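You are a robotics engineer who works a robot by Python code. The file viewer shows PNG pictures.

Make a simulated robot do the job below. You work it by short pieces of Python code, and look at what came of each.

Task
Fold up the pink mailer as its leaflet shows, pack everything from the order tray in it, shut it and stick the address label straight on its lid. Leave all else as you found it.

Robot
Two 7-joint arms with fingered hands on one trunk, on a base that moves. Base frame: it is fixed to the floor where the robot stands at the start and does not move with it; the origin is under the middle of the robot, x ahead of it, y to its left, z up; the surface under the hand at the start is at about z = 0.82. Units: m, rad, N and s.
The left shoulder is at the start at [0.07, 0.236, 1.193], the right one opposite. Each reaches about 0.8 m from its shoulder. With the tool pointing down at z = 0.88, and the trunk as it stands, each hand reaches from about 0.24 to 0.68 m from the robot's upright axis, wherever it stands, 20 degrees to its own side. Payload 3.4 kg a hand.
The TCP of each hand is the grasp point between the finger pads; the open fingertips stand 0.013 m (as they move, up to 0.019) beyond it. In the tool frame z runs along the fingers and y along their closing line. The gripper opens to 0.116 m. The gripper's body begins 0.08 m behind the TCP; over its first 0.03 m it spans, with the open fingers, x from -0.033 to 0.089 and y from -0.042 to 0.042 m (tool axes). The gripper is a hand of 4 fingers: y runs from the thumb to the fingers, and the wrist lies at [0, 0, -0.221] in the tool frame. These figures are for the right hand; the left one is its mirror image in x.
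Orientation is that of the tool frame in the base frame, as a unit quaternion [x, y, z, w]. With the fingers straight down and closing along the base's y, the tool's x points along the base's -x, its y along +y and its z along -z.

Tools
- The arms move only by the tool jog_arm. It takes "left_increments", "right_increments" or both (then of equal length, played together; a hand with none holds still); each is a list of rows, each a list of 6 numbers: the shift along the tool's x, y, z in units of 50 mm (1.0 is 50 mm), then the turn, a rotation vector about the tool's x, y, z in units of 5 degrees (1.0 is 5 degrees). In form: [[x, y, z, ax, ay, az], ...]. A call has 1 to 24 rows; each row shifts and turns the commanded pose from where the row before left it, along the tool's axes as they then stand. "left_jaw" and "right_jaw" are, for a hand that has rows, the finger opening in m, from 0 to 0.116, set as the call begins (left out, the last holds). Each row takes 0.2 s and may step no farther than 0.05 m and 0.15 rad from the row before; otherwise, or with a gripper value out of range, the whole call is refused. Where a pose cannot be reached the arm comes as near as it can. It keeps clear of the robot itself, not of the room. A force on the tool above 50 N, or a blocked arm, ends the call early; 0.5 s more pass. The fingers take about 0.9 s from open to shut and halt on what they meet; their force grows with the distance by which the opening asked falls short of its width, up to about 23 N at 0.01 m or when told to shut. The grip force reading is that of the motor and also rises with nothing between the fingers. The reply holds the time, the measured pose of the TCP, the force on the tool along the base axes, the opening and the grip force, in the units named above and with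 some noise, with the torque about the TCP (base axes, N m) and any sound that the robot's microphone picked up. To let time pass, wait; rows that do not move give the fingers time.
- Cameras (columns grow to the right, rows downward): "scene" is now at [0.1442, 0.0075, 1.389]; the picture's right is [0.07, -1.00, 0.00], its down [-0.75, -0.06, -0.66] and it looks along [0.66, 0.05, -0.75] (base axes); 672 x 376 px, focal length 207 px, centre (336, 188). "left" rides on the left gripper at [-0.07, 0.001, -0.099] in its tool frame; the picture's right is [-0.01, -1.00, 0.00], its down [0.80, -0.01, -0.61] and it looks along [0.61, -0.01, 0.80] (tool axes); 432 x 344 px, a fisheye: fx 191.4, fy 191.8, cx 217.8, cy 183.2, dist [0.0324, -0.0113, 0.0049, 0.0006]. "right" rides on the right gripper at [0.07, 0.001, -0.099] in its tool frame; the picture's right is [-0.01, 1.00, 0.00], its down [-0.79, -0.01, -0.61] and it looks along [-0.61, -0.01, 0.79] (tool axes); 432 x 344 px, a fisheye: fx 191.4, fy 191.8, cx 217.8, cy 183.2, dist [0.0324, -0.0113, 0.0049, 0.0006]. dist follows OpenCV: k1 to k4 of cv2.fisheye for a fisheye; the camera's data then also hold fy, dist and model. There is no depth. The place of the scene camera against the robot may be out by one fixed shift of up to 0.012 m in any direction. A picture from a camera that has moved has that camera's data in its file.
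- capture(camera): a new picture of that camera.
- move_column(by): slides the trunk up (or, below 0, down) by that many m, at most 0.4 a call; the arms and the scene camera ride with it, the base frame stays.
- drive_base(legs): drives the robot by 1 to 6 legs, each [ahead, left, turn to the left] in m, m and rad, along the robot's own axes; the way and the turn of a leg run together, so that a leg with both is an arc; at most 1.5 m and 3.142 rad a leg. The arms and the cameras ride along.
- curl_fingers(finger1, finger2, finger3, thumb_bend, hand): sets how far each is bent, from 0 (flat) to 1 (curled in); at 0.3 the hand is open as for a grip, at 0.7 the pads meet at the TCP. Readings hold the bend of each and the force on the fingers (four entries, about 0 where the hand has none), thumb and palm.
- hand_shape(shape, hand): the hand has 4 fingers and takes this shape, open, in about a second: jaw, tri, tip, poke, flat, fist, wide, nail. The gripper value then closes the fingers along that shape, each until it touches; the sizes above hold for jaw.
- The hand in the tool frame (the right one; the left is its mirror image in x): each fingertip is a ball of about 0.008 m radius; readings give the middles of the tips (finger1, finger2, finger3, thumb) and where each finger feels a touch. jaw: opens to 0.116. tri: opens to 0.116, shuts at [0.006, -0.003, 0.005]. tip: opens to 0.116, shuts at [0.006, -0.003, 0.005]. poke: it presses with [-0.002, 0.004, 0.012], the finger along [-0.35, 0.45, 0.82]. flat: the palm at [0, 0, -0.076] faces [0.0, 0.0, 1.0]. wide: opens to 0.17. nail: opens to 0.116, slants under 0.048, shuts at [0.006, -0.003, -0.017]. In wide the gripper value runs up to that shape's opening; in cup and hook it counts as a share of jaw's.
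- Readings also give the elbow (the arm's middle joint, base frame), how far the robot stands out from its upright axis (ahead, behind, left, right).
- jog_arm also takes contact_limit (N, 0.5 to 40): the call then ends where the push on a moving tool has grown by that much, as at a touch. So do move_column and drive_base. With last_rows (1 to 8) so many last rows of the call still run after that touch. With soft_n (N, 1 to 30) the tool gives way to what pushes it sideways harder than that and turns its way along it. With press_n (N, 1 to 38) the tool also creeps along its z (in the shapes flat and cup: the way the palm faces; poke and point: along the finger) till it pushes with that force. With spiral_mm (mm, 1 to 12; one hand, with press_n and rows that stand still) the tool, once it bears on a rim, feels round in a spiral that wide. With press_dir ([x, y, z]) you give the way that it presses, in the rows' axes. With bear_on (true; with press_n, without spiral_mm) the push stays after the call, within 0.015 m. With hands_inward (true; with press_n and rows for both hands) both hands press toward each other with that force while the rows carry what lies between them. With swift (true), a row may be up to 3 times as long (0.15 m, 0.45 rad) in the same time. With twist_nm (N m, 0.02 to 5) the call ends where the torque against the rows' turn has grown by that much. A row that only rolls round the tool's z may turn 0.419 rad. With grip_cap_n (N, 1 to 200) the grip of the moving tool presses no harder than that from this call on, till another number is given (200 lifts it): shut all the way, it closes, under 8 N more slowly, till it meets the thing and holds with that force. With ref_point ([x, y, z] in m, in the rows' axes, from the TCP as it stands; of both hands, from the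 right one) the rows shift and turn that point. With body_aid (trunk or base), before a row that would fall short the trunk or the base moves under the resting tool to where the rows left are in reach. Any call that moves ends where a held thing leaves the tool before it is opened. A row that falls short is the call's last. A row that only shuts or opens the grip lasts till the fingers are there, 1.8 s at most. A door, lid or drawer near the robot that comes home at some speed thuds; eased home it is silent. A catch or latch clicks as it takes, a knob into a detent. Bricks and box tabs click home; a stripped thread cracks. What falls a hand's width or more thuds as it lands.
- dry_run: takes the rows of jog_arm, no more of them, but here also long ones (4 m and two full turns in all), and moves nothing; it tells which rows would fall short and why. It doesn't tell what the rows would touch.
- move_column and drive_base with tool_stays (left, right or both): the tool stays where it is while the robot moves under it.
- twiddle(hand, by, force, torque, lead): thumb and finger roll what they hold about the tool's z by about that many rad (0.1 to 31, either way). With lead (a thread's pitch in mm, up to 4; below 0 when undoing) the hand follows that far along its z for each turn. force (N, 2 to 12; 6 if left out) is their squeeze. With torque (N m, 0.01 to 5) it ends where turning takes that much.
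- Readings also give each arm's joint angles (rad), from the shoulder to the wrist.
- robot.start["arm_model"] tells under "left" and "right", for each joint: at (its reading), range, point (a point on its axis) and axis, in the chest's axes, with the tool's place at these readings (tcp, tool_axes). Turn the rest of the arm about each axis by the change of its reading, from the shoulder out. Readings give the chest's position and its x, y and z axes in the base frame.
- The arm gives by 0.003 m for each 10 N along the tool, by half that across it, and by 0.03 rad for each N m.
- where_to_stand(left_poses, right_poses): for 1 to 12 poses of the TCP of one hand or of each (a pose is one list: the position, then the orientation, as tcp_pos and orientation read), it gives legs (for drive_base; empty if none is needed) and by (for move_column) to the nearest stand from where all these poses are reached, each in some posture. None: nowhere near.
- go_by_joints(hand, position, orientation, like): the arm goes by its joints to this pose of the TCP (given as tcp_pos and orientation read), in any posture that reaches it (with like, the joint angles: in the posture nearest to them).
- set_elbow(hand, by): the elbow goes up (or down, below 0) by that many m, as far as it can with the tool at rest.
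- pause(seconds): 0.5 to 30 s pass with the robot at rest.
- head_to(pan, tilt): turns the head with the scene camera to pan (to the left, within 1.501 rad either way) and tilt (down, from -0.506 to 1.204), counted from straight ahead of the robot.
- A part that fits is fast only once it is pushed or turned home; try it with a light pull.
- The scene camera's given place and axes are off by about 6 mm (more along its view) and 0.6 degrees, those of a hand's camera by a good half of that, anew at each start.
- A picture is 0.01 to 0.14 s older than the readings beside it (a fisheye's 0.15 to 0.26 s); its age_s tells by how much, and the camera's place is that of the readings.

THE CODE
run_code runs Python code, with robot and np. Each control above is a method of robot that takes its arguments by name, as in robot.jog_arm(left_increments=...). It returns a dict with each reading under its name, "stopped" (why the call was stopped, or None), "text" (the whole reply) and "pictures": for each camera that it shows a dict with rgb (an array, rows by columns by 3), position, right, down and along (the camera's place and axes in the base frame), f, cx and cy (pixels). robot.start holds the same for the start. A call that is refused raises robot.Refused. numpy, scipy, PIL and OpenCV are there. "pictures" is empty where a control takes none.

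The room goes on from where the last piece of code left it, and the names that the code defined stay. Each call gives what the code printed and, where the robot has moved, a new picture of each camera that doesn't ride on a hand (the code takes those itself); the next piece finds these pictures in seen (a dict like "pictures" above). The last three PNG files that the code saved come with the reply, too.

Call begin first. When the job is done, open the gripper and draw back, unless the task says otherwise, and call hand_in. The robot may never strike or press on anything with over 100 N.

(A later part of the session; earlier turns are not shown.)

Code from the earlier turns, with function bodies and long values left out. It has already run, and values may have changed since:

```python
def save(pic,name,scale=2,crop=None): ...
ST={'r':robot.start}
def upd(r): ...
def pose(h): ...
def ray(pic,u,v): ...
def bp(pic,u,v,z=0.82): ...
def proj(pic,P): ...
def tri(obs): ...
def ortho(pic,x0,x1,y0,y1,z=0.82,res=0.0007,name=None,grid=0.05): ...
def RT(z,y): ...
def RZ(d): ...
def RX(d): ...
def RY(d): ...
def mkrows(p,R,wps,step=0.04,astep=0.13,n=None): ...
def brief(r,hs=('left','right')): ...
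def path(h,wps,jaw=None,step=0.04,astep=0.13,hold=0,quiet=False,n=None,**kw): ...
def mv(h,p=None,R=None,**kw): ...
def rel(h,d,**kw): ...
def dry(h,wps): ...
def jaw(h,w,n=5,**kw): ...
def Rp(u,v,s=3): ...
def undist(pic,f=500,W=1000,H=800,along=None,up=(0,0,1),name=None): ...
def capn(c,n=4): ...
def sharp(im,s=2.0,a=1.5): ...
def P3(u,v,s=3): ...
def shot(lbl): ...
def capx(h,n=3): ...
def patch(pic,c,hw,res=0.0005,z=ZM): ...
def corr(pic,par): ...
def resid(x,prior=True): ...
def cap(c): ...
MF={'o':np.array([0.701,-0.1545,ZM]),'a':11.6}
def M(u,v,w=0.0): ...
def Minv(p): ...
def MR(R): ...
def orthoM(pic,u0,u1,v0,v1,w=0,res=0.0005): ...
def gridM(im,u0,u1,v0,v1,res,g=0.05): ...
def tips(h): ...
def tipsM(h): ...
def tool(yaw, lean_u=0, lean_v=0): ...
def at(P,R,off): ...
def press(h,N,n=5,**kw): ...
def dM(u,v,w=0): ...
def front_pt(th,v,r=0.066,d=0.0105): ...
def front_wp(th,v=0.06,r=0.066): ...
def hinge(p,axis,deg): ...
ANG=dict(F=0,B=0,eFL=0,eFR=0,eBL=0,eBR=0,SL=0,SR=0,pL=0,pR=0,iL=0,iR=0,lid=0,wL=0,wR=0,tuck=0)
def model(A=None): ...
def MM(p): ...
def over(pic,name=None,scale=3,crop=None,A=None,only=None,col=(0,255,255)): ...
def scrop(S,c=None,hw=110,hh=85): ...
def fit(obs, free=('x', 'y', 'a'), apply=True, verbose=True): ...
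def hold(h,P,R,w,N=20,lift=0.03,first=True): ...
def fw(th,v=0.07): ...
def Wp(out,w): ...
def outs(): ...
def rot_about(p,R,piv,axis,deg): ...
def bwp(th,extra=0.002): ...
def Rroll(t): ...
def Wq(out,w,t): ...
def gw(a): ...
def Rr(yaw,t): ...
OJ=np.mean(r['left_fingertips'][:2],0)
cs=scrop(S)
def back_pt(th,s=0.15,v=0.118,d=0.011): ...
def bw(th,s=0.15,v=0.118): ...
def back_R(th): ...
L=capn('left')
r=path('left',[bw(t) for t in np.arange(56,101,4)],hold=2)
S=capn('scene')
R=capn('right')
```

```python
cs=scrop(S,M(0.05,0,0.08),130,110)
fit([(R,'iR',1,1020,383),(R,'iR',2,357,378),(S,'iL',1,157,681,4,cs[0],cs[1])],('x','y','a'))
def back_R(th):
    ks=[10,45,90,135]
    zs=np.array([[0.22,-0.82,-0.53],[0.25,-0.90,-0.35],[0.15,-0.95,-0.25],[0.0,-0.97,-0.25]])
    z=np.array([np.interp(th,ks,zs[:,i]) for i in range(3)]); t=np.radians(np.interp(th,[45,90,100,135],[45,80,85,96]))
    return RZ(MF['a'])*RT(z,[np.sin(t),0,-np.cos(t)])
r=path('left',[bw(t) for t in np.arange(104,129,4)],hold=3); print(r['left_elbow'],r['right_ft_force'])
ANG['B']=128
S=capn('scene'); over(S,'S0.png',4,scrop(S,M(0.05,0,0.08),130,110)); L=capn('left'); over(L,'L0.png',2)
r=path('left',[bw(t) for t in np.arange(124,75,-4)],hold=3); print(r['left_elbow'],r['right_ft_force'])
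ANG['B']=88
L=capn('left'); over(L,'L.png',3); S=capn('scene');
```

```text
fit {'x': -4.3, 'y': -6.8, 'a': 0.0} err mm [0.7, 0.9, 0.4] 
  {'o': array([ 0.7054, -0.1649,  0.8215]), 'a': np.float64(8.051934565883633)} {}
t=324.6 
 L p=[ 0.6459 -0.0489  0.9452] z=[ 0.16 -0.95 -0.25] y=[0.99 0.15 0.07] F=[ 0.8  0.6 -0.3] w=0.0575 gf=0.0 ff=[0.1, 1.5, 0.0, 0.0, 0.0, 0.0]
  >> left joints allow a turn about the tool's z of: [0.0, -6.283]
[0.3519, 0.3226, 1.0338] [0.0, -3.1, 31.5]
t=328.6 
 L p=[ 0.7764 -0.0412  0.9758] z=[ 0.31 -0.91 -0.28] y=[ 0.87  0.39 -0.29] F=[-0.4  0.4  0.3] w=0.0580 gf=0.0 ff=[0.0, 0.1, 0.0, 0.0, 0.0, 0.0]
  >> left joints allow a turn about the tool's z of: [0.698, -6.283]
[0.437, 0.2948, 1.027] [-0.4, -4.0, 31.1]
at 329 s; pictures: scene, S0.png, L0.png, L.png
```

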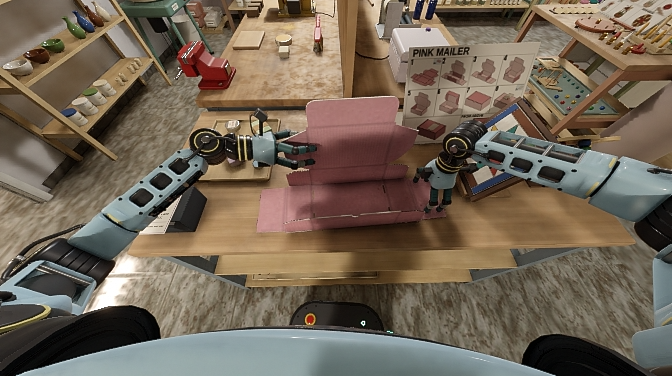

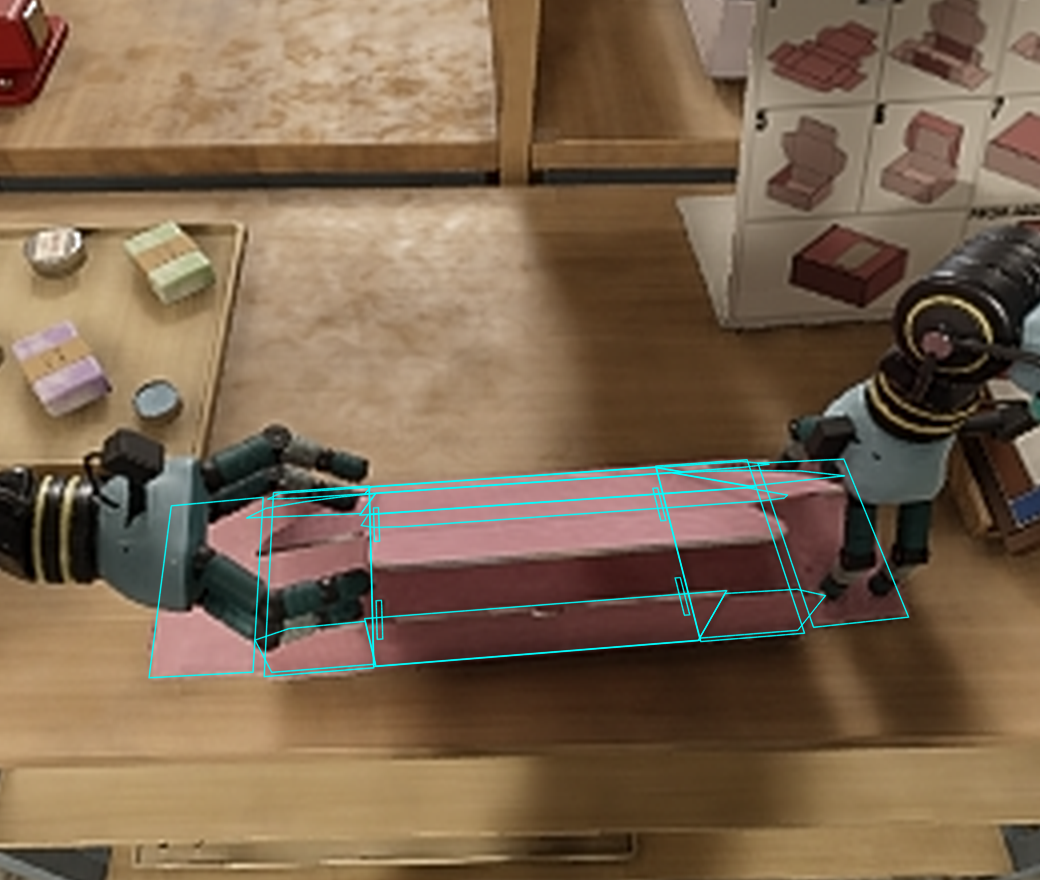

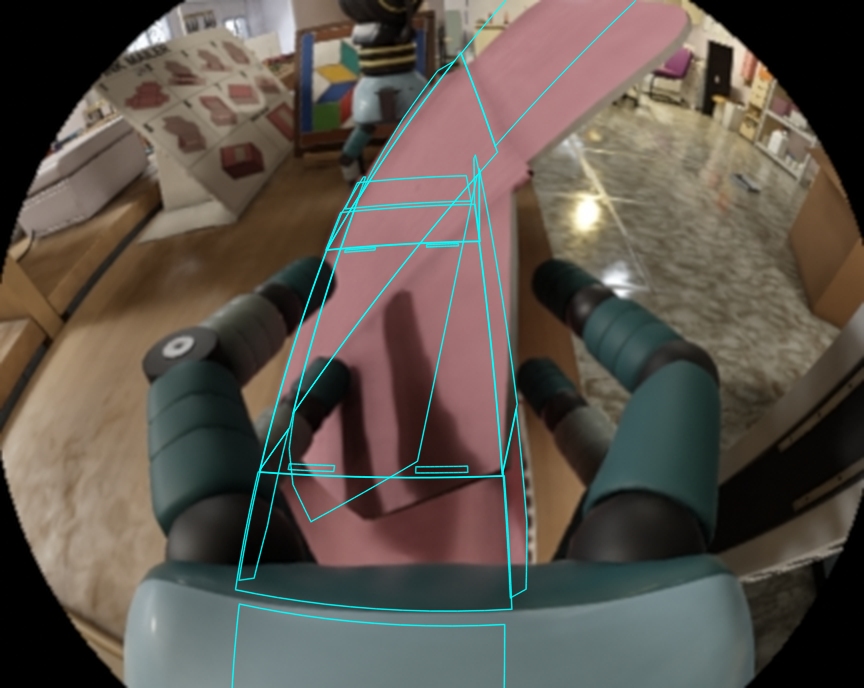

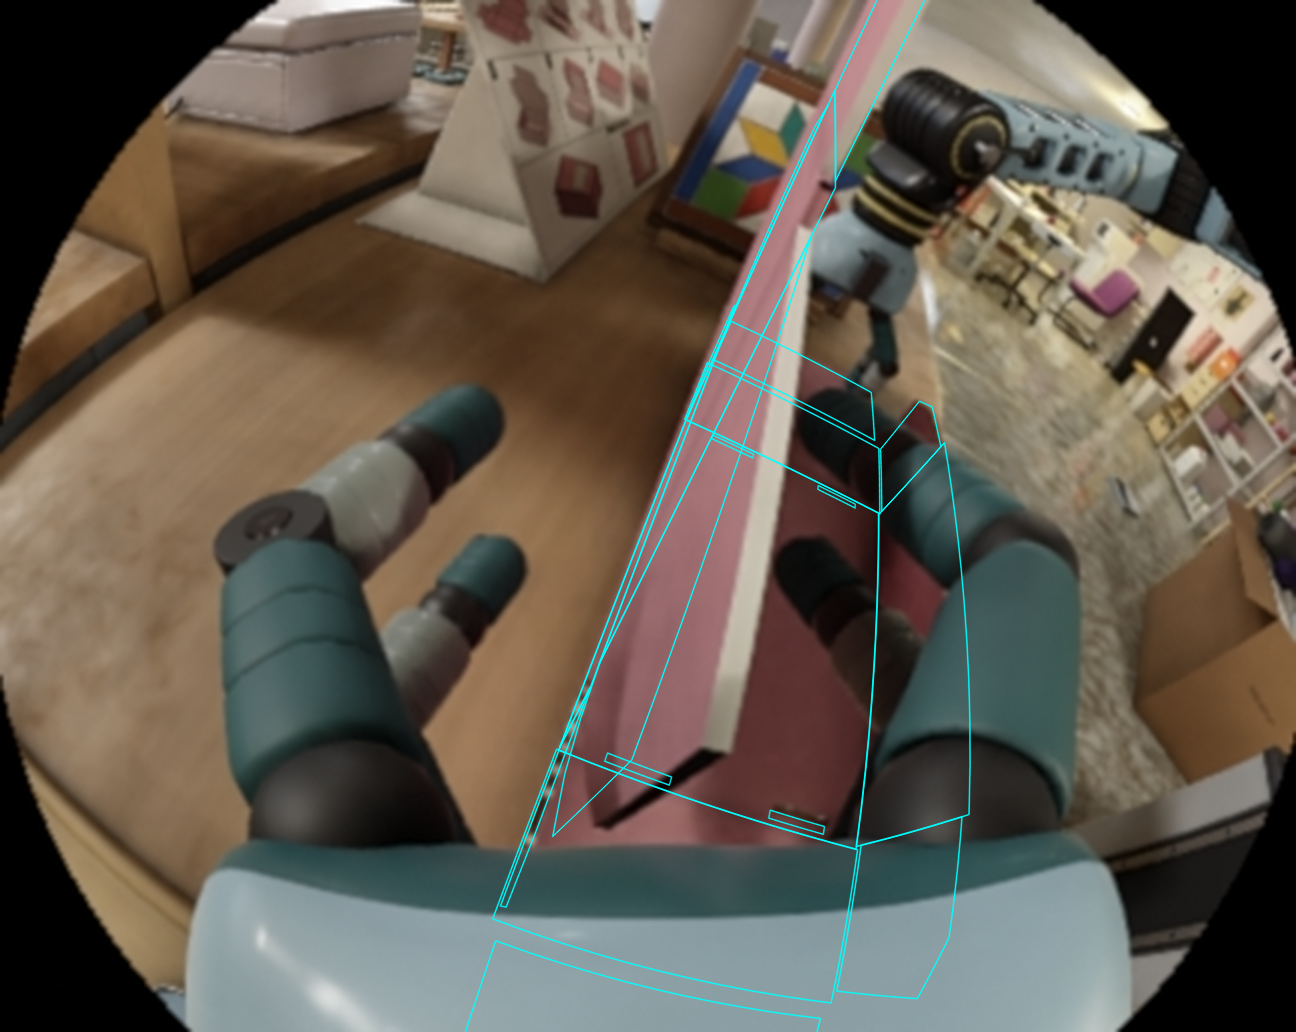

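```python
fit([(L,'lid',1,828,185),(L,'B',(0,1),575,715),(L,'tuck',(0,1),885,60)],('B','lid'),apply=True)
ANG['wL']=15
p,Rl_=pose('left')
def ontool(u,v,x=-0.019):
    d=Rl_.inv().apply(ray(L,*P3(u,v))); o=Rl_.inv().apply(L['position']-p); return o+d*(x-o[0])/d[0]
for nm,pts in [('jaw116',[(340,428),(328,455),(262,535),(350,800)]),('nail40',[(497,470),(398,520),(195,570)]),('jaw80',[(420,422),(380,455),(255,545)]),('jaw58',[(468,422),(405,462),(272,535)]),('thumb58',[(835,422),(900,465),(1020,560),(965,790)])]:
    print(nm,[ontool(*q).round(4).tolist() for q in pts])
```

```text
fit {'B': -0.2, 'lid': -0.1} err mm [0.1, 0.0, 0.0] 
  {'o': array([ 0.7054, -0.1649,  0.8215]), 'a': np.float64(8.051934565883633)} {'B': 87.8, 'lid': -0.1}
jaw116 [[-0.019, 0.0664, 0.0065], [-0.019, 0.063, -0.0058], [-0.019, 0.0627, -0.0325], [-0.019, 0.0277, -0.075]]
nail40 [[-0.019, 0.0254, -0.0134], [-0.019, 0.0382, -0.0284], [-0.019, 0.0715, -0.0418]]
jaw80 [[-0.019, 0.0473, 0.0074], [-0.019, 0.0506, -0.0068], [-0.019, 0.0625, -0.0352]]
jaw58 [[-0.019, 0.0363, 0.0065], [-0.019, 0.044, -0.0099], [-0.019, 0.0605, -0.0325]]
thumb58 [[-0.019, -0.0392, 0.0087], [-0.019, -0.0474, -0.0087], [-0.019, -0.0585, -0.0368], [-0.019, -0.0324, -0.0736]]
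at 329 s; pictures: none, as the robot has not moved
```

```python
def tips_for(shape,w):
    if shape=='jaw': y=max(0.0055,w/2+0.008); z=0.005
    elif shape=='nail': y=max(0.0055,w/2+0.0055); z=-0.0185+0.0045*min(w,0.046)/0.046
    return y,z
def hand_spheres(h,shape='jaw',w=0.0):
    y,z=tips_for(shape,w); B=np.array([0.027,-0.078]); T=np.array([y,z]); a,b=0.048,0.044
    d=np.linalg.norm(T-B); e=(T-B)/d; l=(a*a-b*b+d*d)/(2*d); hh=np.sqrt(max(a*a-l*l,0)); K=B+e*l+np.array([e[1],-e[0]])*hh
    S=[];lab=[]
    for sx in (1,-1):
        for sy in (1,-1):
            for t in np.linspace(0,1,7): q=T+(K-T)*t; S.append([sx*0.019,sy*q[0],q[1],0.008+0.003*t]); lab.append('tip' if t==0 else 'dist')
            for t in np.linspace(0,1,6)[1:]: q=K+(B-K)*t; S.append([sx*0.019,sy*q[0],q[1],0.011]); lab.append('prox')
    for x in (-0.02,0,0.02):
        for yy in (-0.029,-0.01,0.01,0.029):
            for zz in (-0.089,-0.105,-0.12): S.append([x,yy,zz,0.013]); lab.append('body')
    m=1 if h=='right' else -1
    S.append([m*0.072,0,-0.103,0.02]);lab.append('cam'); S.append([m*0.045,0,-0.12,0.01]);lab.append('cam'); S.append([m*0.07,0,-0.13,0.012]);lab.append('cam')
    S.append([-m*0.042,0,-0.118,0.014]);lab.append('block')
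    for zz in (-0.14,-0.16,-0.18): S.append([0,0,zz,0.035]);lab.append('wrist')
    S.append([0,0,-0.221,0.055]);lab.append('wrist')
    return np.array(S),np.array(lab)
def poly_dist(Q,P):
    n=np.cross(P[1]-P[0],P[2]-P[1]); n/=np.linalg.norm(n); h=(Q-P[0])@n
    c=P.mean(0); inside=np.ones(len(Q),bool); dm=np.full(len(Q),9.)
    for a,b in zip(P,np.roll(P,-1,0)):
        m=np.cross(n,b-a); m*=np.sign((c-a)@m); inside&=((Q-a)@m>=0)
        t=np.clip((Q-a)@(b-a)/((b-a)@(b-a)),0,1); dm=np.minimum(dm,np.linalg.norm(Q-a-t[:,None]*(b-a),axis=1))
    return np.where(inside,np.abs(h),dm)
def clear(h,p,R,shape='jaw',w=0.0,A=None,skip=(),only=None,th=0.0013):
    S,lab=hand_spheres(h,shape,w); Q=RZ(-MF['a']).apply(np.array(p)+R.apply(S[:,:3])-MF['o']); out={}
    for n,P in model(A).items():
        if n.startswith('slot') or n in skip or (only and n not in only): continue
        d=poly_dist(Q,P)-S[:,3]-th; i=d.argmin(); out[n]=(round(float(d[i]),4),str(lab[i]))
    return dict(sorted(out.items(),key=lambda kv:kv[1][0]))
def near(c,lim=0.012): return {k:v for k,v in c.items() if v[0]<lim}
def earplan(h,ear,phis,ori,r=0.056,w=0.043):
    s=1 if ear[2]=='L' else -1; q=1 if ear[1]=='B' else -1; wps=[]
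    for ph in phis:
        t=np.radians(ph); e=np.array([-q*np.sin(t),s*np.cos(t),0]); n=np.array([q*np.cos(t),s*np.sin(t),0])
        Q=ori(ph); offs=[np.array([x,0,0.005]) for x in (0.019,-0.019)]; off=max(offs,key=lambda o:Q.apply(o)[2])
        c=np.array([q*0.0775,s*0.1155,w])+e*r
        d=0.06
        for it in range(25):
            p=at(MM(c+n*d),Q,off); g=clear(h,p,Q,A={ear:ph},only=(ear,))[ear]
            d-=g[0]*0.9
            if abs(g[0])<0.0003: break
        wps.append((p,Q)); print(ear,ph,'d=%.3f'%d,g[1],Minv(p).round(3),near(clear(h,p,Q,A={ear:ph},skip=(ear,))))
    return wps
def side_tool(s,lean,az):
    # comes from side s (+1 left), az>0 turns the fingers toward +u
    hd=np.array([np.sin(np.radians(az)),-s*np.cos(np.radians(az)),0]); z=hd*np.sin(np.radians(lean))+np.array([0,0,-np.cos(np.radians(lean))])
    y=np.cross([0,0,1.],hd); y*=-np.sign(y[0]) 
    return RZ(MF['a'])*RT(z,y)
ANG['F']=91; ANG['lid']=0
phis=[-8,10,30,50,70,90,105,120,132]
wB=earplan('left','eBL',phis,lambda ph: side_tool(1,40,np.interp(ph,[0,70,132],[0,0,35])))
wF=earplan('left','eFL',phis,lambda ph: side_tool(1,30,np.interp(ph,[0,70,132],[20,0,-20])))
```

```text
eBL -8 d=0.044 dist [0.128 0.183 0.035] {}
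eBL 10 d=0.035 dist [0.102 0.194 0.035] {}
eBL 30 d=0.024 dist [0.071 0.194 0.035] {'iL': (0.0093, 'tip')}
eBL 50 d=0.017 dist [0.045 0.182 0.035] {'SL': (0.0093, 'tip'), 'iL': (0.0116, 'tip')}
eBL 70 d=0.013 tip [0.029 0.165 0.035] {'SL': (0.0093, 'tip')}
eBL 90 d=0.012 tip [0.018 0.145 0.035] {'SL': (0.0093, 'tip')}
eBL 105 d=0.011 tip [0.015 0.128 0.035] {'SL': (0.0093, 'tip')}
eBL 120 d=0.010 tip [0.016 0.112 0.035] {'base': (0.0093, 'tip'), 'SL': (0.0093, 'tip')}
eBL 132 d=0.010 tip [0.019 0.1   0.035] {'eFL': (0.0072, 'cam'), 'base': (0.0093, 'tip'), 'SL': (0.0097, 'tip')}
eFL -8 d=0.031 dist [-0.123  0.184  0.038] {}
eFL 10 d=0.025 dist [-0.098  0.193  0.038] {}
eFL 30 d=0.020 dist [-0.07   0.192  0.038] {}
eFL 50 d=0.015 dist [-0.046  0.182  0.038] {}
eFL 70 d=0.013 tip [-0.029  0.165  0.038] {}
eFL 90 d=0.011 tip [-0.019  0.146  0.038] {}
eFL 105 d=0.011 tip [-0.017  0.13   0.038] {}
eFL 120 d=0.013 tip [-0.017  0.117  0.038] {}
eFL 132 d=0.014 tip [-0.02   0.106  0.038] {'F': (0.011, 'dist')}
at 329 s; pictures: none, as the robot has not moved
```

```python
p,Q=pose('left')
r=mv('left',p-Q.apply([0,0,0.10])+dM(0,0,0.02),None)
r=path('left',[(M(0.10,0.25,0.17),RZ(MF['a'])*RT([0.1,-0.75,-0.65],[0,0.65,-0.75])),(M(0.10,0.25,0.15),wB[0][1])],jaw=0.0); print(r['left_elbow'])
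dry('left',[(wB[0][0]+dM(0,0.04,0.04),wB[0][1])]+wB)
r=path('left',[(wB[0][0]+dM(0,0.035,0.04),wB[0][1]),wB[0]],contact_limit=3); print(r['left_elbow'])
L=capn('left'); over(L,'L.png',3);
```

```text
t=329.6 
 L p=[0.7477 0.0487 1.0248] z=[ 0.31 -0.91 -0.28] y=[ 0.87  0.39 -0.29] F=[-0.1  0.1 -0.2] w=0.0580 gf=0.1 ff=[0.0, 0.0, 0.0, 0.1, 0.0, 0.0]
  >> left joints allow a turn about the tool's z of: [0.698, -5.76]
t=335.2 
 L p=[0.7669 0.0966 0.9704] z=[ 0.08 -0.64 -0.77] y=[-0.99 -0.13  0.  ] F=[-0.4  0.1 -0.5] w=0.0002 gf=22.8 ff=[0.0, 0.0, 0.1, 0.0, 0.0, 0.0]
  >> left joints allow a turn about the tool's z of: [3.491, -2.443]
[0.4586, 0.3285, 1.1132]
every row is in reach
left fingertips at the last pose, as now bent (base frame): [[0.7, -0.058, 0.841], [0.719, -0.078, 0.867], [0.727, -0.072, 0.866], [0.706, -0.051, 0.841]]
t=341.3 
 L p=[0.8084 0.0343 0.8567] z=[ 0.09 -0.64 -0.76] y=[-0.99 -0.14  0.  ] F=[-0.8 -0.7  0.6] w=0.0002 gf=23.1 ff=[0.0, 0.1, 0.0, 0.0, 0.0, 0.0]
  >> left joints allow a turn about the tool's z of: [3.316, -2.618]
[0.5063, 0.272, 1.0606]
at 341 s; pictures: scene, L.png
```

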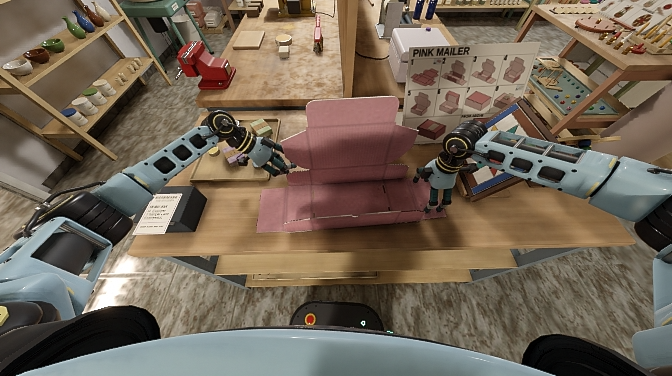

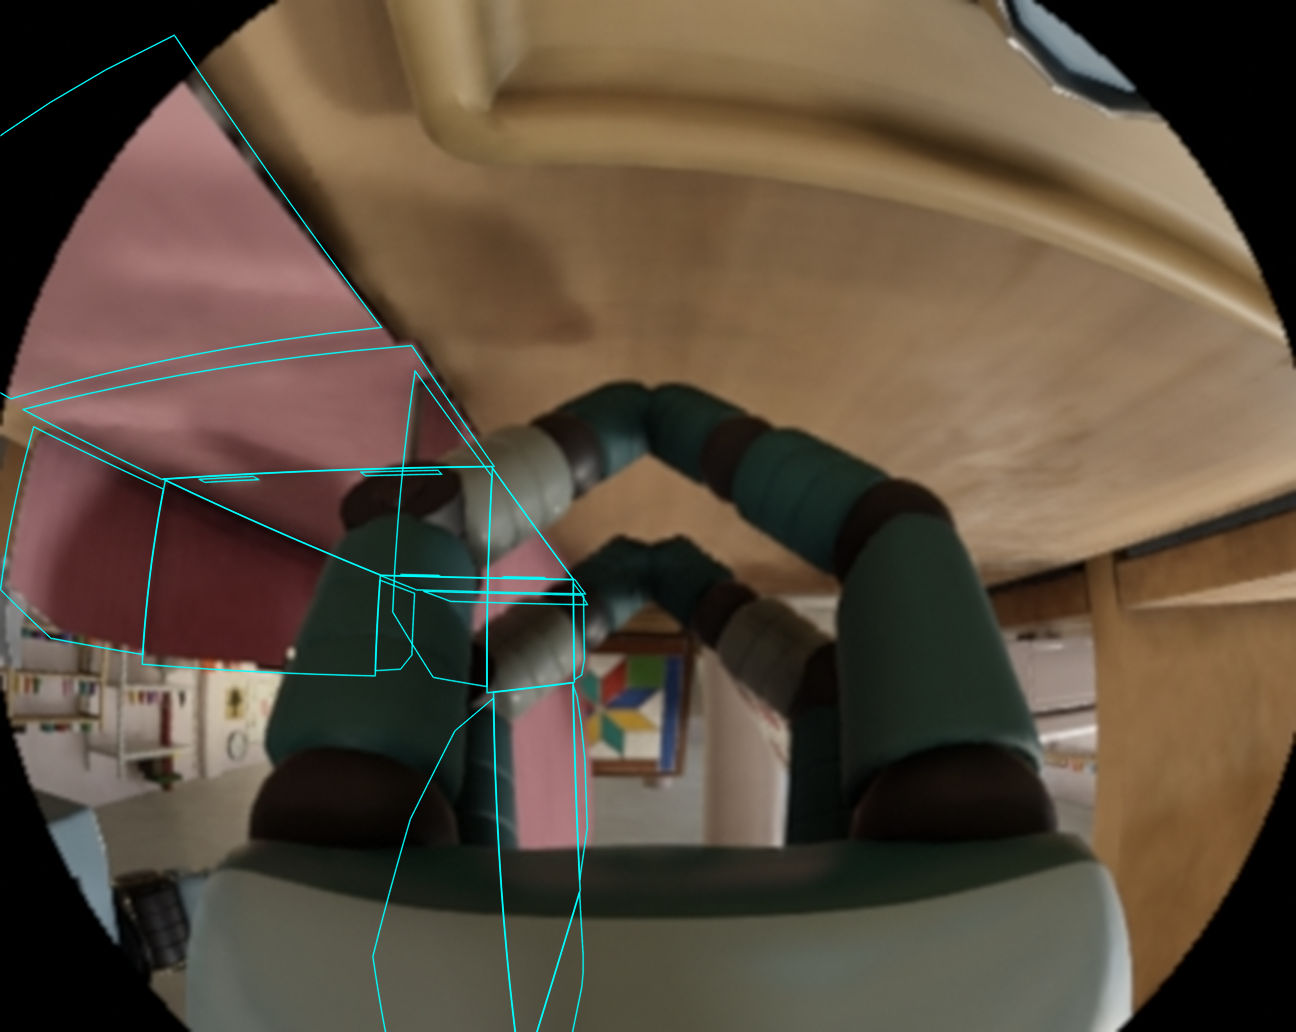

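```python
for seg in (wB[1:4],wB[4:6],wB[6:]):
    r=path('left',seg,step=0.008,astep=0.08,hold=2,contact_limit=6)
    if r['stopped']: break
ANG['eBL']=132
L0=capn('left'); over(L0,'L0.png',2); 
if not r['stopped']:
    r=path('left',[wB[6],(wB[5][0]+dM(0,0.025,0.01),wB[5][1])],step=0.015,hold=2)
    ANG['eBL']=90
L=capn('left'); over(L,'L.png',3); S=capn('scene'); cs=scrop(S,M(0.0,0,0.05),110,80); over(S,'S.png',5,cs);
```

```text
t=345.6 
 L p=[0.725  0.0208 0.8563] z=[ 0.09 -0.63 -0.77] y=[-0.99 -0.14 -0.  ] F=[ 1.2 -0.2  0.2] w=0.0002 gf=22.8 ff=[0.0, 0.6, 0.0, 0.0, 0.1, 0.0]
  >> left joints allow a turn about the tool's z of: [3.491, -2.443]
t=347.9 
 L p=[ 0.702  -0.017   0.8561] z=[ 0.21 -0.61 -0.76] y=[-0.95 -0.33 -0.01] F=[ 0.2  0.9 -0.7] w=0.0002 gf=23.4 ff=[0.0, 0.1, 0.1, 0.0, 0.1, 0.1]
  >> left joints allow a turn about the tool's z of: [4.014, -1.92]
t=351.1 
 L p=[ 0.7107 -0.0641  0.8551] z=[ 0.44 -0.47 -0.77] y=[-0.73 -0.68  0.  ] F=[-0.5  0.3 -0.3] w=0.0002 gf=23.3 ff=[0.0, 0.0, 0.0, 0.1, 0.1, 0.1]
  >> left joints allow a turn about the tool's z of: [6.109, -2.094]
t=352.7 
 L p=[0.6994 0.0055 0.8678] z=[ 0.22 -0.6  -0.77] y=[-0.94 -0.33 -0.  ] F=[-1.   0.5  0.3] w=0.0002 gf=22.9 ff=[0.0, 0.0, 0.0, 0.0, 0.0, 0.1]
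  >> left joints allow a turn about the tool's z of: [3.84, -1.92]
at 353 s; pictures: scene, L0.png, L.png, S.png
```

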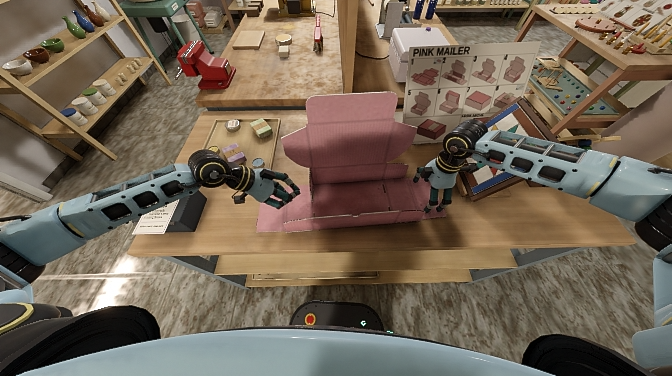

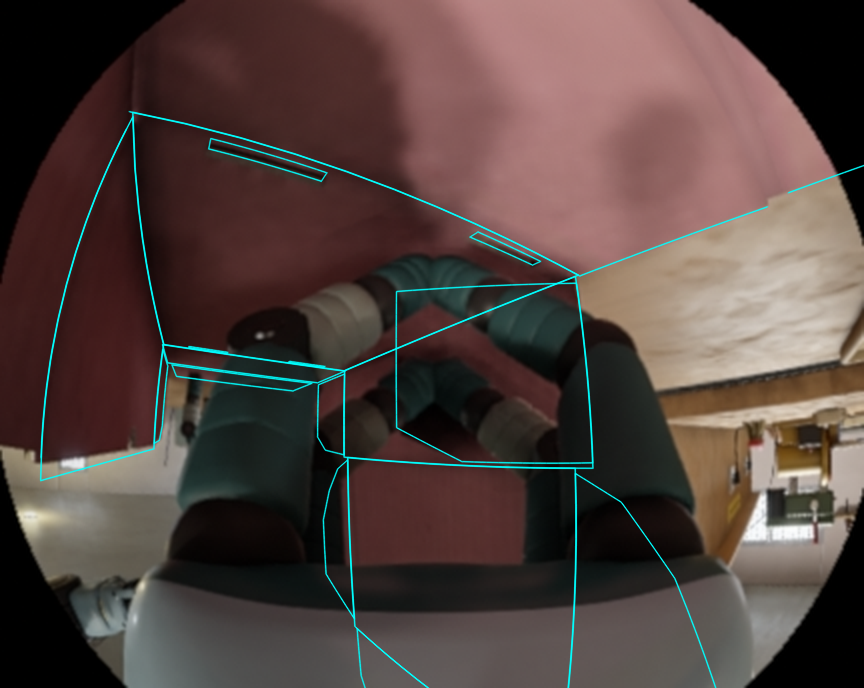

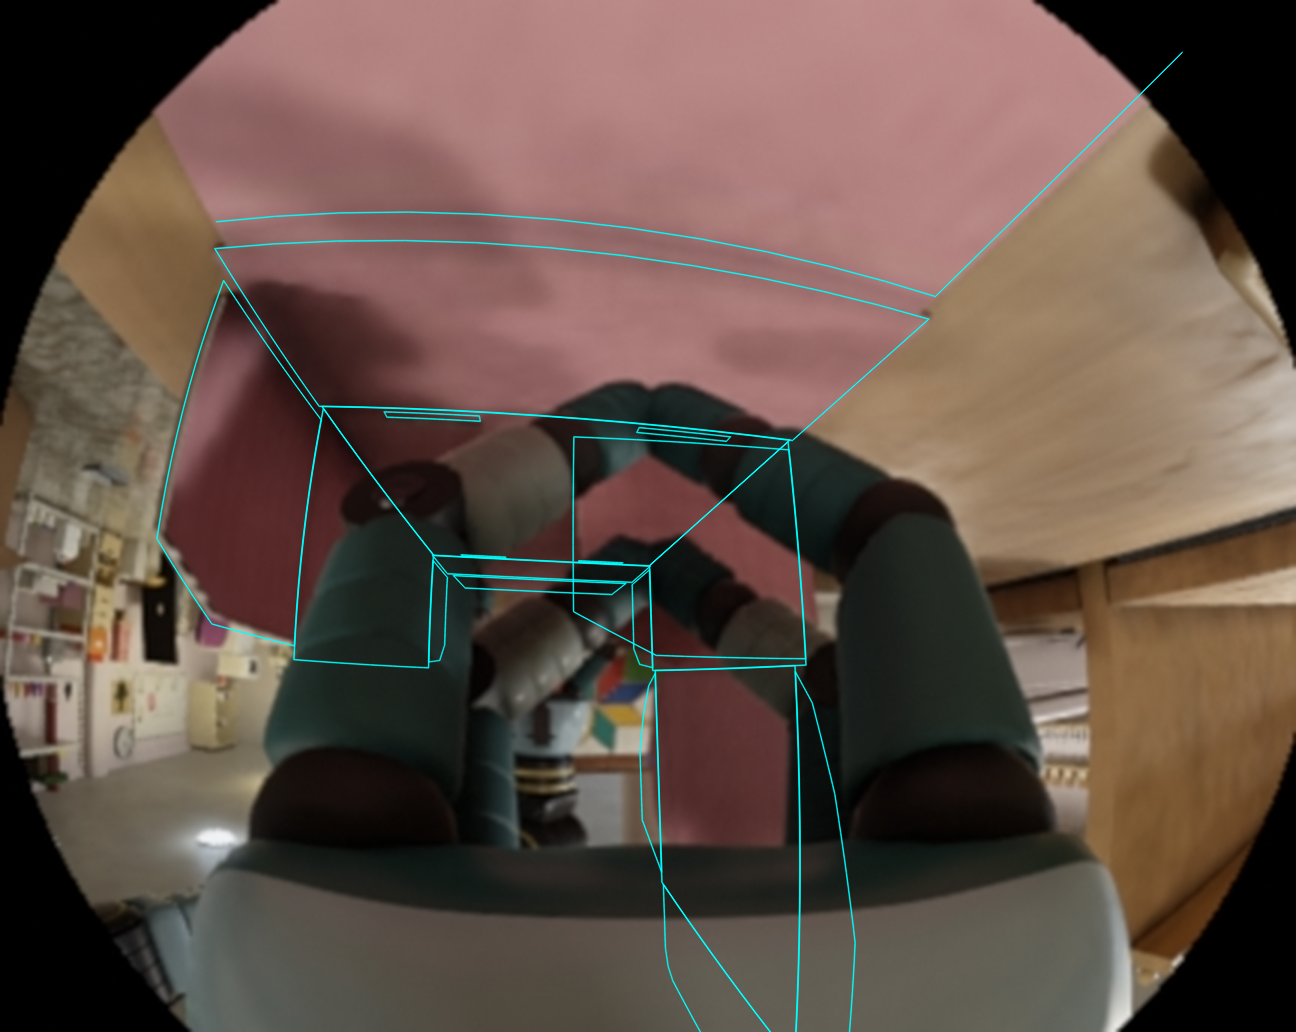

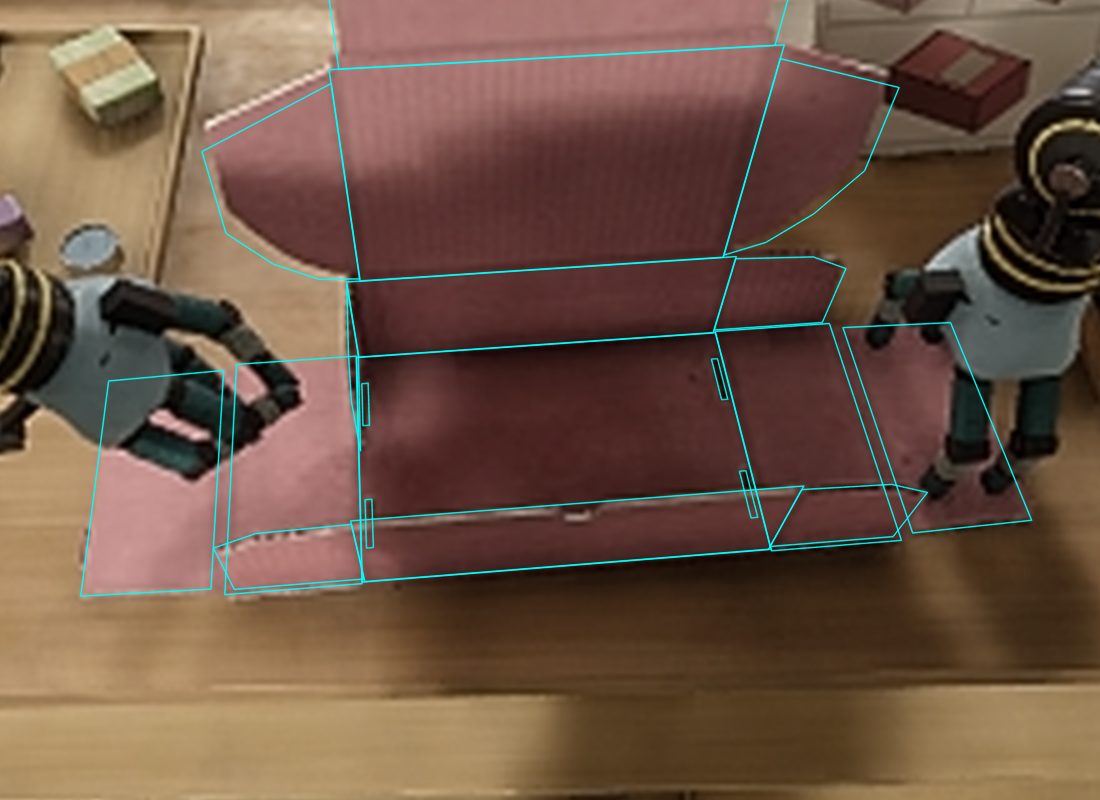

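```python
r=path('left',[(M(0.0,0.20,0.125),wF[0][1]),(wF[0][0]+dM(-0.005,0,0.085),wF[0][1])]); print(r['left_elbow'])
r=path('left',[wF[0]],contact_limit=3)
for seg in (wF[1:4],wF[4:6],wF[6:]):
    r=path('left',seg,step=0.008,astep=0.08,hold=2,contact_limit=6)
    if r['stopped']: break
ANG['eFL']=132
L0=capn('left'); over(L0,'L0.png',2); 
if not r['stopped']:
    r=path('left',[wF[6],(wF[5][0]+dM(0,0.025,0.01),wF[5][1])],step=0.015)
    ANG['eFL']=90
    r=path('left',[(M(-0.02,0.17,0.11),None),(M(-0.02,0.05,0.115),tool(90,0,-3))],jaw=0.09)
L=capn('left'); over(L,'L.png',3); S=capn('scene'); cs=scrop(S,M(0.0,0,0.05),110,80); over(S,'S.png',5,cs);
```

```text
t=354.5 
 L p=[0.6171 0.0179 0.9429] z=[ 0.23 -0.44 -0.87] y=[-0.88 -0.47  0.  ] F=[ 1.  -0.4  0.1] w=0.0002 gf=22.9 ff=[0.0, 0.0, 0.0, 0.1, 0.0, 0.0]
  >> left hand out of reach, approached as far as the arm can: row 6 (row 6: joint 4 at its end (1 is at the shoulder); short by 0.034 m and 0.0 rad)
  >> left joints allow a turn about the tool's z of: [4.538, -1.396]
[0.3926, 0.3644, 1.1545]
t=355.0 
 L p=[0.6148 0.0155 0.9383] z=[ 0.23 -0.44 -0.87] y=[-0.88 -0.47  0.01] F=[-0.5 -0.1 -0.2] w=0.0002 gf=23.1 ff=[0.0, 0.0, 0.0, 0.0, 0.2, 0.0]
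  >> left hand out of reach, approached as far as the arm can: row 1 (row 1: joint 4 at its end (1 is at the shoulder); short by 0.029 m and 0.0 rad)
  >> left joints allow a turn about the tool's z of: [4.538, -1.396]
t=358.2 STOPPED: stopped in row 9 (left hand): the force on the tool changed by as much as was asked; the commanded pose now lies on the row's line, as far along as the tool got 
 L p=[0.5923 0.016  0.8866] z=[ 0.21 -0.44 -0.87] y=[-0.9  -0.43  0.  ] F=[-1.3  0.5  1.5] w=0.0002 gf=23.1 ff=[0.1, 0.0, 0.0, 0.0, 0.0, 0.0]
  >> left joints allow a turn about the tool's z of: [4.538, -1.396]
  >> stopped in row 9 (left hand): the force on the tool changed by as much as was asked; the commanded pose now lies on the row's line, as far along as the tool got
at 358 s; pictures: scene, L0.png, L.png, S.png
```

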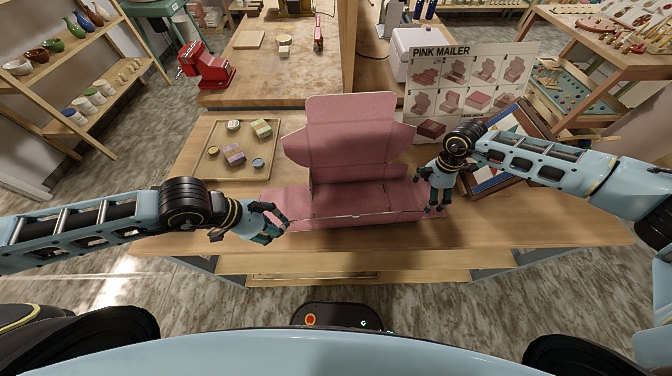

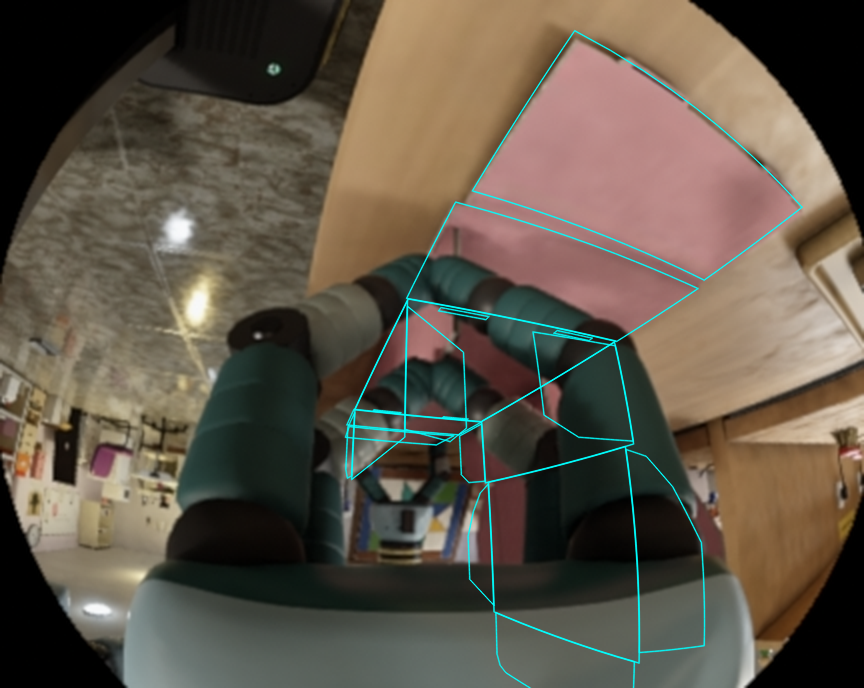

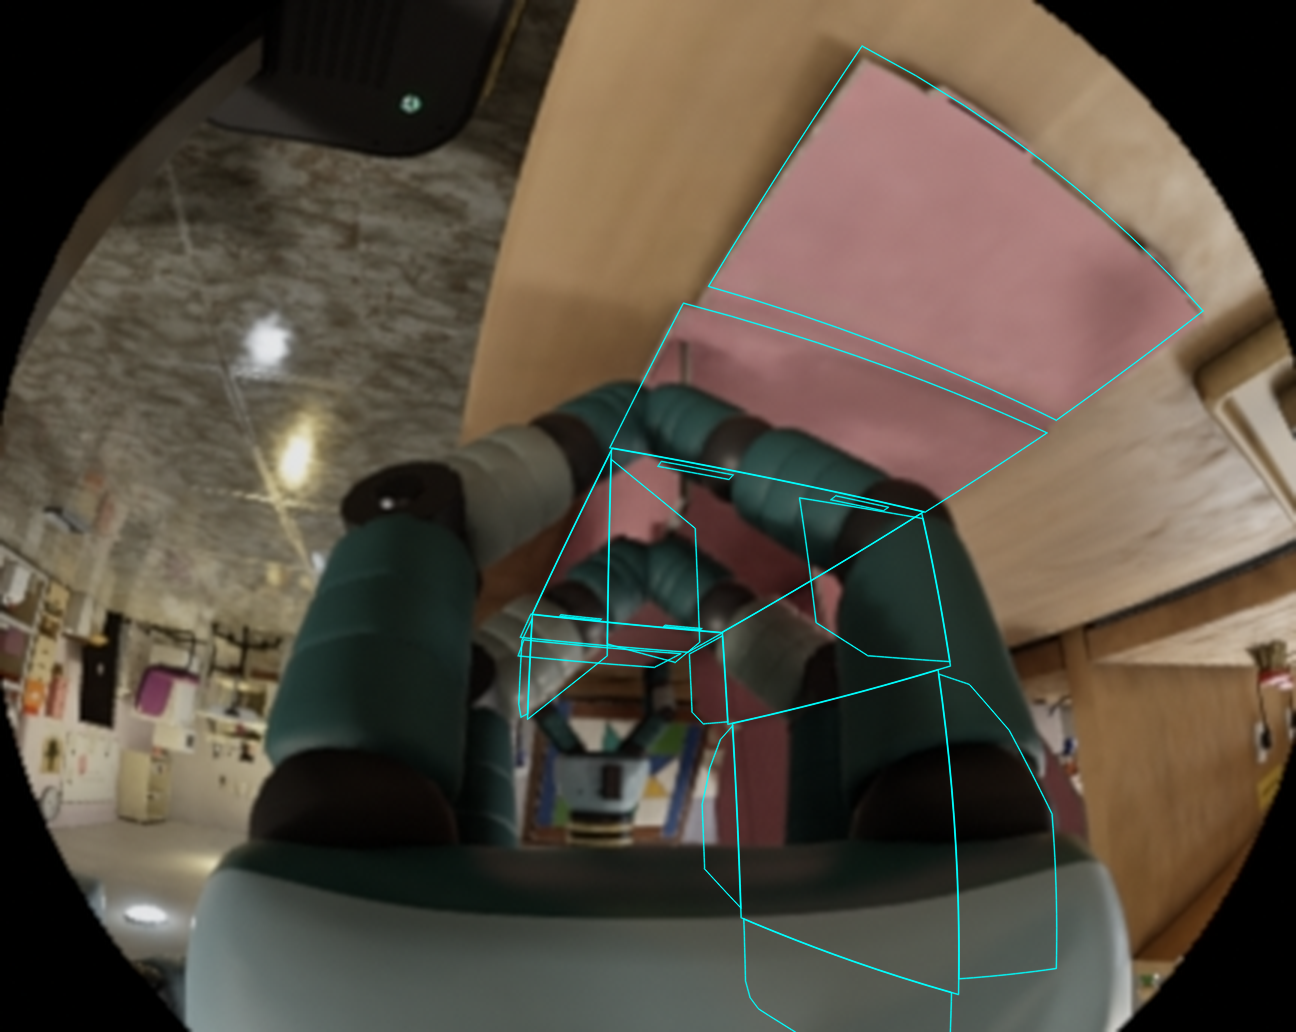

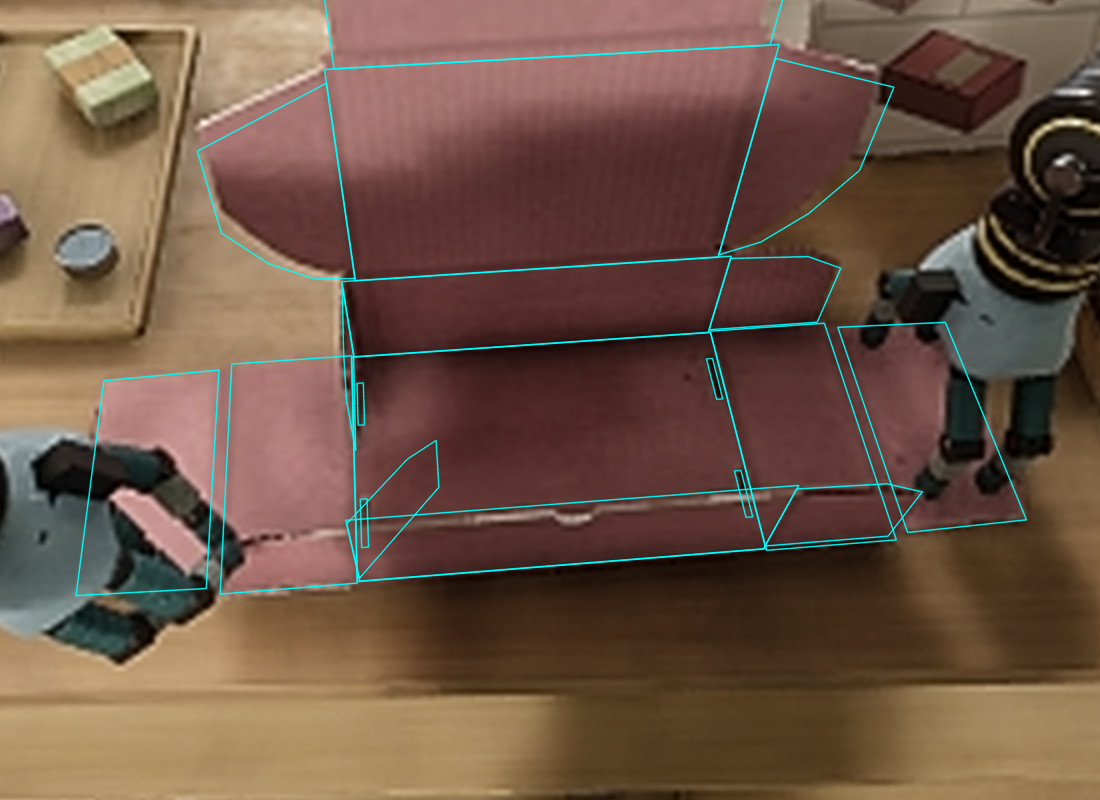

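```python
def go(h,wps,**kw):
    p,R=pose(h); rows=mkrows(p,R,wps,step=10,astep=10)
    if len(rows)<12:
        for st in (0.02,0.04,0.08,10):
            rows=mkrows(p,R,wps,step=st,astep=st*8)
            if len(rows)<=24: break
    if len(rows)>24: rows=mkrows(p,R,wps[::2]+wps[-1:],step=10,astep=10)[:24]
    t=robot.dry_run(**{h+'_increments':rows})['text']
    if 'every row is in reach' not in t: raise RuntimeError(t[:500])
    r=path(h,wps,**kw)
    if 'out of reach' in r['text']: brief(r,(h,)); raise RuntimeError('fell short')
    return r
def must(r):
    if r['stopped']: raise RuntimeError('stopped: '+str(r['stopped']))
    return r
ANG['eFL']=0
r=rel('left',dM(0.01,0,0.03),quiet=True)
wF=earplan('left','eFL',phis,lambda ph: side_tool(1,np.interp(ph,[0,70],[12,28]),np.interp(ph,[0,70,132],[-10,-10,-20])),w=0.04)
r=go('left',[(M(-0.09,0.19,0.11),wF[0][1]),(wF[0][0]+dM(-0.005,0,0.07),wF[0][1])]); print(r['left_elbow'])
must(go('left',[wF[0]],contact_limit=3))
for seg in (wF[1:4],wF[4:6],wF[6:]):
    must(go('left',seg,step=0.008,astep=0.08,hold=2,contact_limit=6))
r=go('left',[wF[6],(wF[5][0]+dM(0,0.025,0.01),wF[5][1])],step=0.015)
ANG['eFL']=90
r=go('left',[(M(-0.02,0.17,0.12),None),(M(-0.02,0.05,0.12),tool(90,0,-3))],jaw=0.09)
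L=capn('left'); over(L,'L.png',3); S=capn('scene'); cs=scrop(S,M(0.0,0,0.05),110,80); over(S,'S.png',5,cs);
```

```text
eFL -8 d=0.044 dist [-0.126  0.184  0.041] {}
eFL 10 d=0.041 dist [-0.104  0.197  0.04 ] {}
eFL 30 d=0.032 dist [-0.074  0.199  0.039] {}
eFL 50 d=0.023 dist [-0.046  0.188  0.037] {}
eFL 70 d=0.014 dist [-0.026  0.167  0.035] {}
eFL 90 d=0.012 tip [-0.017  0.146  0.035] {'eBL': (0.0048, 'dist')}
eFL 105 d=0.011 tip [-0.015  0.13   0.035] {'eBL': (-0.0096, 'dist')}
eFL 120 d=0.012 tip [-0.017  0.116  0.035] {'eBL': (0.0023, 'dist')}
eFL 132 d=0.014 tip [-0.02   0.106  0.035] {'eBL': (-0.0067, 'dist'), 'F': (0.0107, 'dist')}
Traceback (most recent call last):
  File "code46", line 20, in <module>
    r=go('left',[(M(-0.09,0.19,0.11),wF[0][1]),(wF[0][0]+dM(-0.005,0,0.07),wF[0][1])]); print(r['left_elbow'])
  File "code46", line 10, in go
    if 'every row is in reach' not in t: raise RuntimeError(t[:500])
                                         ^^^^^^^^^^^^^^^^^^^^^^^^^^^
RuntimeError: left hand would fall short: row 7 (row 7: joint 4 at its end (1 is at the shoulder); short by 0.014 m and 0.0 rad; the last pose is in reach with the trunk moved by 0.05 m; with body_aid the robot looks for a place from which the rows are in reach)
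left fingertips at the last pose, as now bent (base frame): [[0.544, 0.017, 0.925], [0.543, -0.02, 0.935], [0.553, -0.02, 0.934], [0.553, 0.017, 0.926]]
at 359 s; pictures: scene
```

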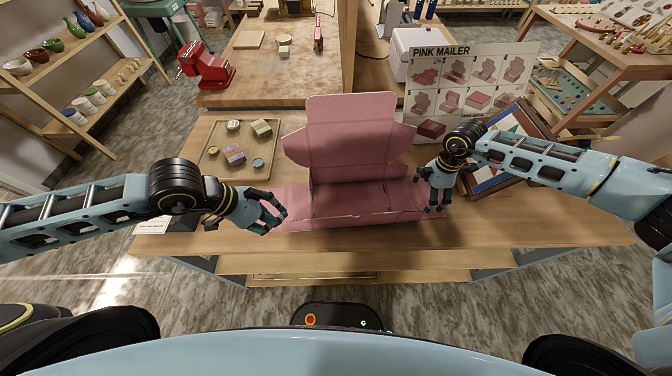

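```python
r=rel('right',[0,0,0.02],quiet=True)
r=upd(robot.move_column(by=0.07)); print(r['chest position'])
hold('right',M(0.0,-0.243),tool(90),0.09,28,first=False)
r=go('left',[(M(-0.09,0.19,0.12),wF[0][1]),(wF[0][0]+dM(-0.005,0,0.07),wF[0][1])]); print(r['left_elbow'])
must(go('left',[wF[0]],contact_limit=3))
for seg in (wF[1:4],wF[4:6],wF[6:]):
    must(go('left',seg,step=0.008,astep=0.08,hold=2,contact_limit=6))
r=go('left',[wF[6],(wF[5][0]+dM(0,0.025,0.01),wF[5][1])],step=0.015)
ANG['eFL']=90
r=go('left',[(M(-0.02,0.17,0.12),None),(M(-0.02,0.05,0.12),tool(90,0,-3))],jaw=0.09)
L=capn('left'); over(L,'L.png',3); S=capn('scene'); cs=scrop(S,M(0.0,0,0.05),110,80); over(S,'S.png',5,cs);
```

```text
[0.2717, -0.1381, 1.2597]
t=366.1 
 R p=[ 0.7398 -0.4041  0.8353] z=[-0. -0. -1.] y=[-0.99 -0.14  0.  ] F=[ 1.  -2.6 29.9] w=0.0904 gf=0.0 ff=[10.9, 7.1, 8.1, 0.0, 3.1, 0.0]
  >> right joints allow a turn about the tool's z of: [2.443, -3.491]
[[-0.0529 -0.2603  0.0094]
 [-0.0537 -0.2229  0.0087]
 [ 0.0542 -0.2224  0.009 ]
 [ 0.0535 -0.2606  0.0095]]
t=368.1 
 L p=[ 0.5508 -0.0001  0.9331] z=[-0.01 -0.21 -0.98] y=[-1.    0.03 -0.  ] F=[0.5 0.4 0.2] w=0.0002 gf=23.0 ff=[0.1, 0.1, 0.1, 0.0, 0.0, 0.0]
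  >> left joints allow a turn about the tool's z of: [4.363, -2.269]
[0.4402, 0.3271, 1.1516]
t=371.9 
 L p=[0.5551 0.0004 0.8631] z=[-0.01 -0.2  -0.98] y=[-1.    0.03 -0.  ] F=[-0.3  1.1  0.1] w=0.0002 gf=23.0 ff=[0.1, 0.0, 0.1, 0.0, 0.0, 0.1]
  >> left joints allow a turn about the tool's z of: [4.363, -2.618]
t=376.3 
 L p=[0.6344 0.0144 0.8605] z=[-0.02 -0.4  -0.92] y=[-1.    0.04  0.  ] F=[-3.6  3.   2. ] w=0.0002 gf=23.2 ff=[0.0, 0.0, 4.9, 0.1, 0.1, 0.0]
  >> left joints allow a turn about the tool's z of: [3.84, -2.269]
t=378.2 STOPPED: stopped in row 5 (left hand): the force on the tool changed by as much as was asked; the commanded pose now lies on the row's line, as far along as the tool got 
 L p=[ 0.6501 -0.001   0.8583] z=[-0.01 -0.47 -0.88] y=[-1.    0.03 -0.01] F=[-2.1 -0.5  2. ] w=0.0002 gf=23.0 ff=[0.0, 0.1, 2.8, 0.0, 0.0, 0.0]
  >> left joints allow a turn about the tool's z of: [3.665, -2.269]
  >> stopped in row 5 (left hand): the force on the tool changed by as much as was asked; the commanded pose now lies on the row's line, as far along as the tool got
Traceback (most recent call last):
  File "code47", line 8, in <module>
    must(go('left',seg,step=0.008,astep=0.08,hold=2,contact_limit=6))
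    ~~~~^^^^^^^^^^^^^^^^^^^^^^^^^^^^^^^^^^^^^^^^^^^^^^^^^^^^^^^^^^^^^
  File "code46", line 15, in must
    if r['stopped']: raise RuntimeError('stopped: '+str(r['stopped']))
                     ^^^^^^^^^^^^^^^^^^^^^^^^^^^^^^^^^^^^^^^^^^^^^^^^^
RuntimeError: stopped: stopped in row 5 (left hand): the force on the tool changed by as much as was asked; the commanded pose now lies on the row's line, as far along as the tool got
at 378 s; pictures: scene
```

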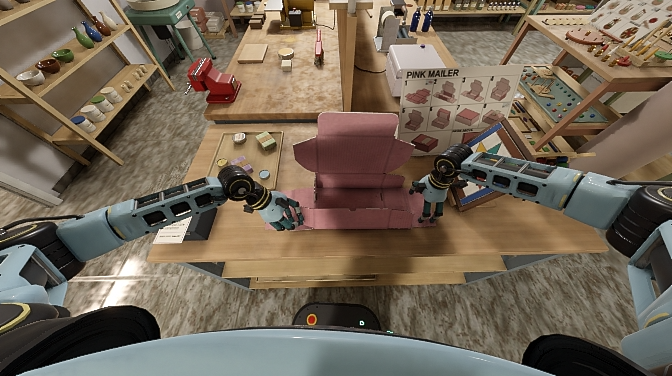

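```python
ANG['eFL']=45
L=capn('left'); over(L,'L.png',3); S=capn('scene'); cs=scrop(S,M(0.0,0.05,0.05),90,60); over(S,'S.png',7,cs); R=capn('right'); over(R,'R.png',2)
print([l for l in ST['r']['text'].split('\n') if 'touch' in l])
```

```text
['left_touch: [-, -, [0.0188, -0.0349, -0.0203], -]', 'right_touch: [[0.0198, 0.0588, 0.0125], [-0.0171, 0.0579, 0.0121], [-0.0177, -0.0569, 0.0122], [0.0211, -0.0583, 0.0123]]']
at 378 s; pictures: L.png, S.png, R.png
```

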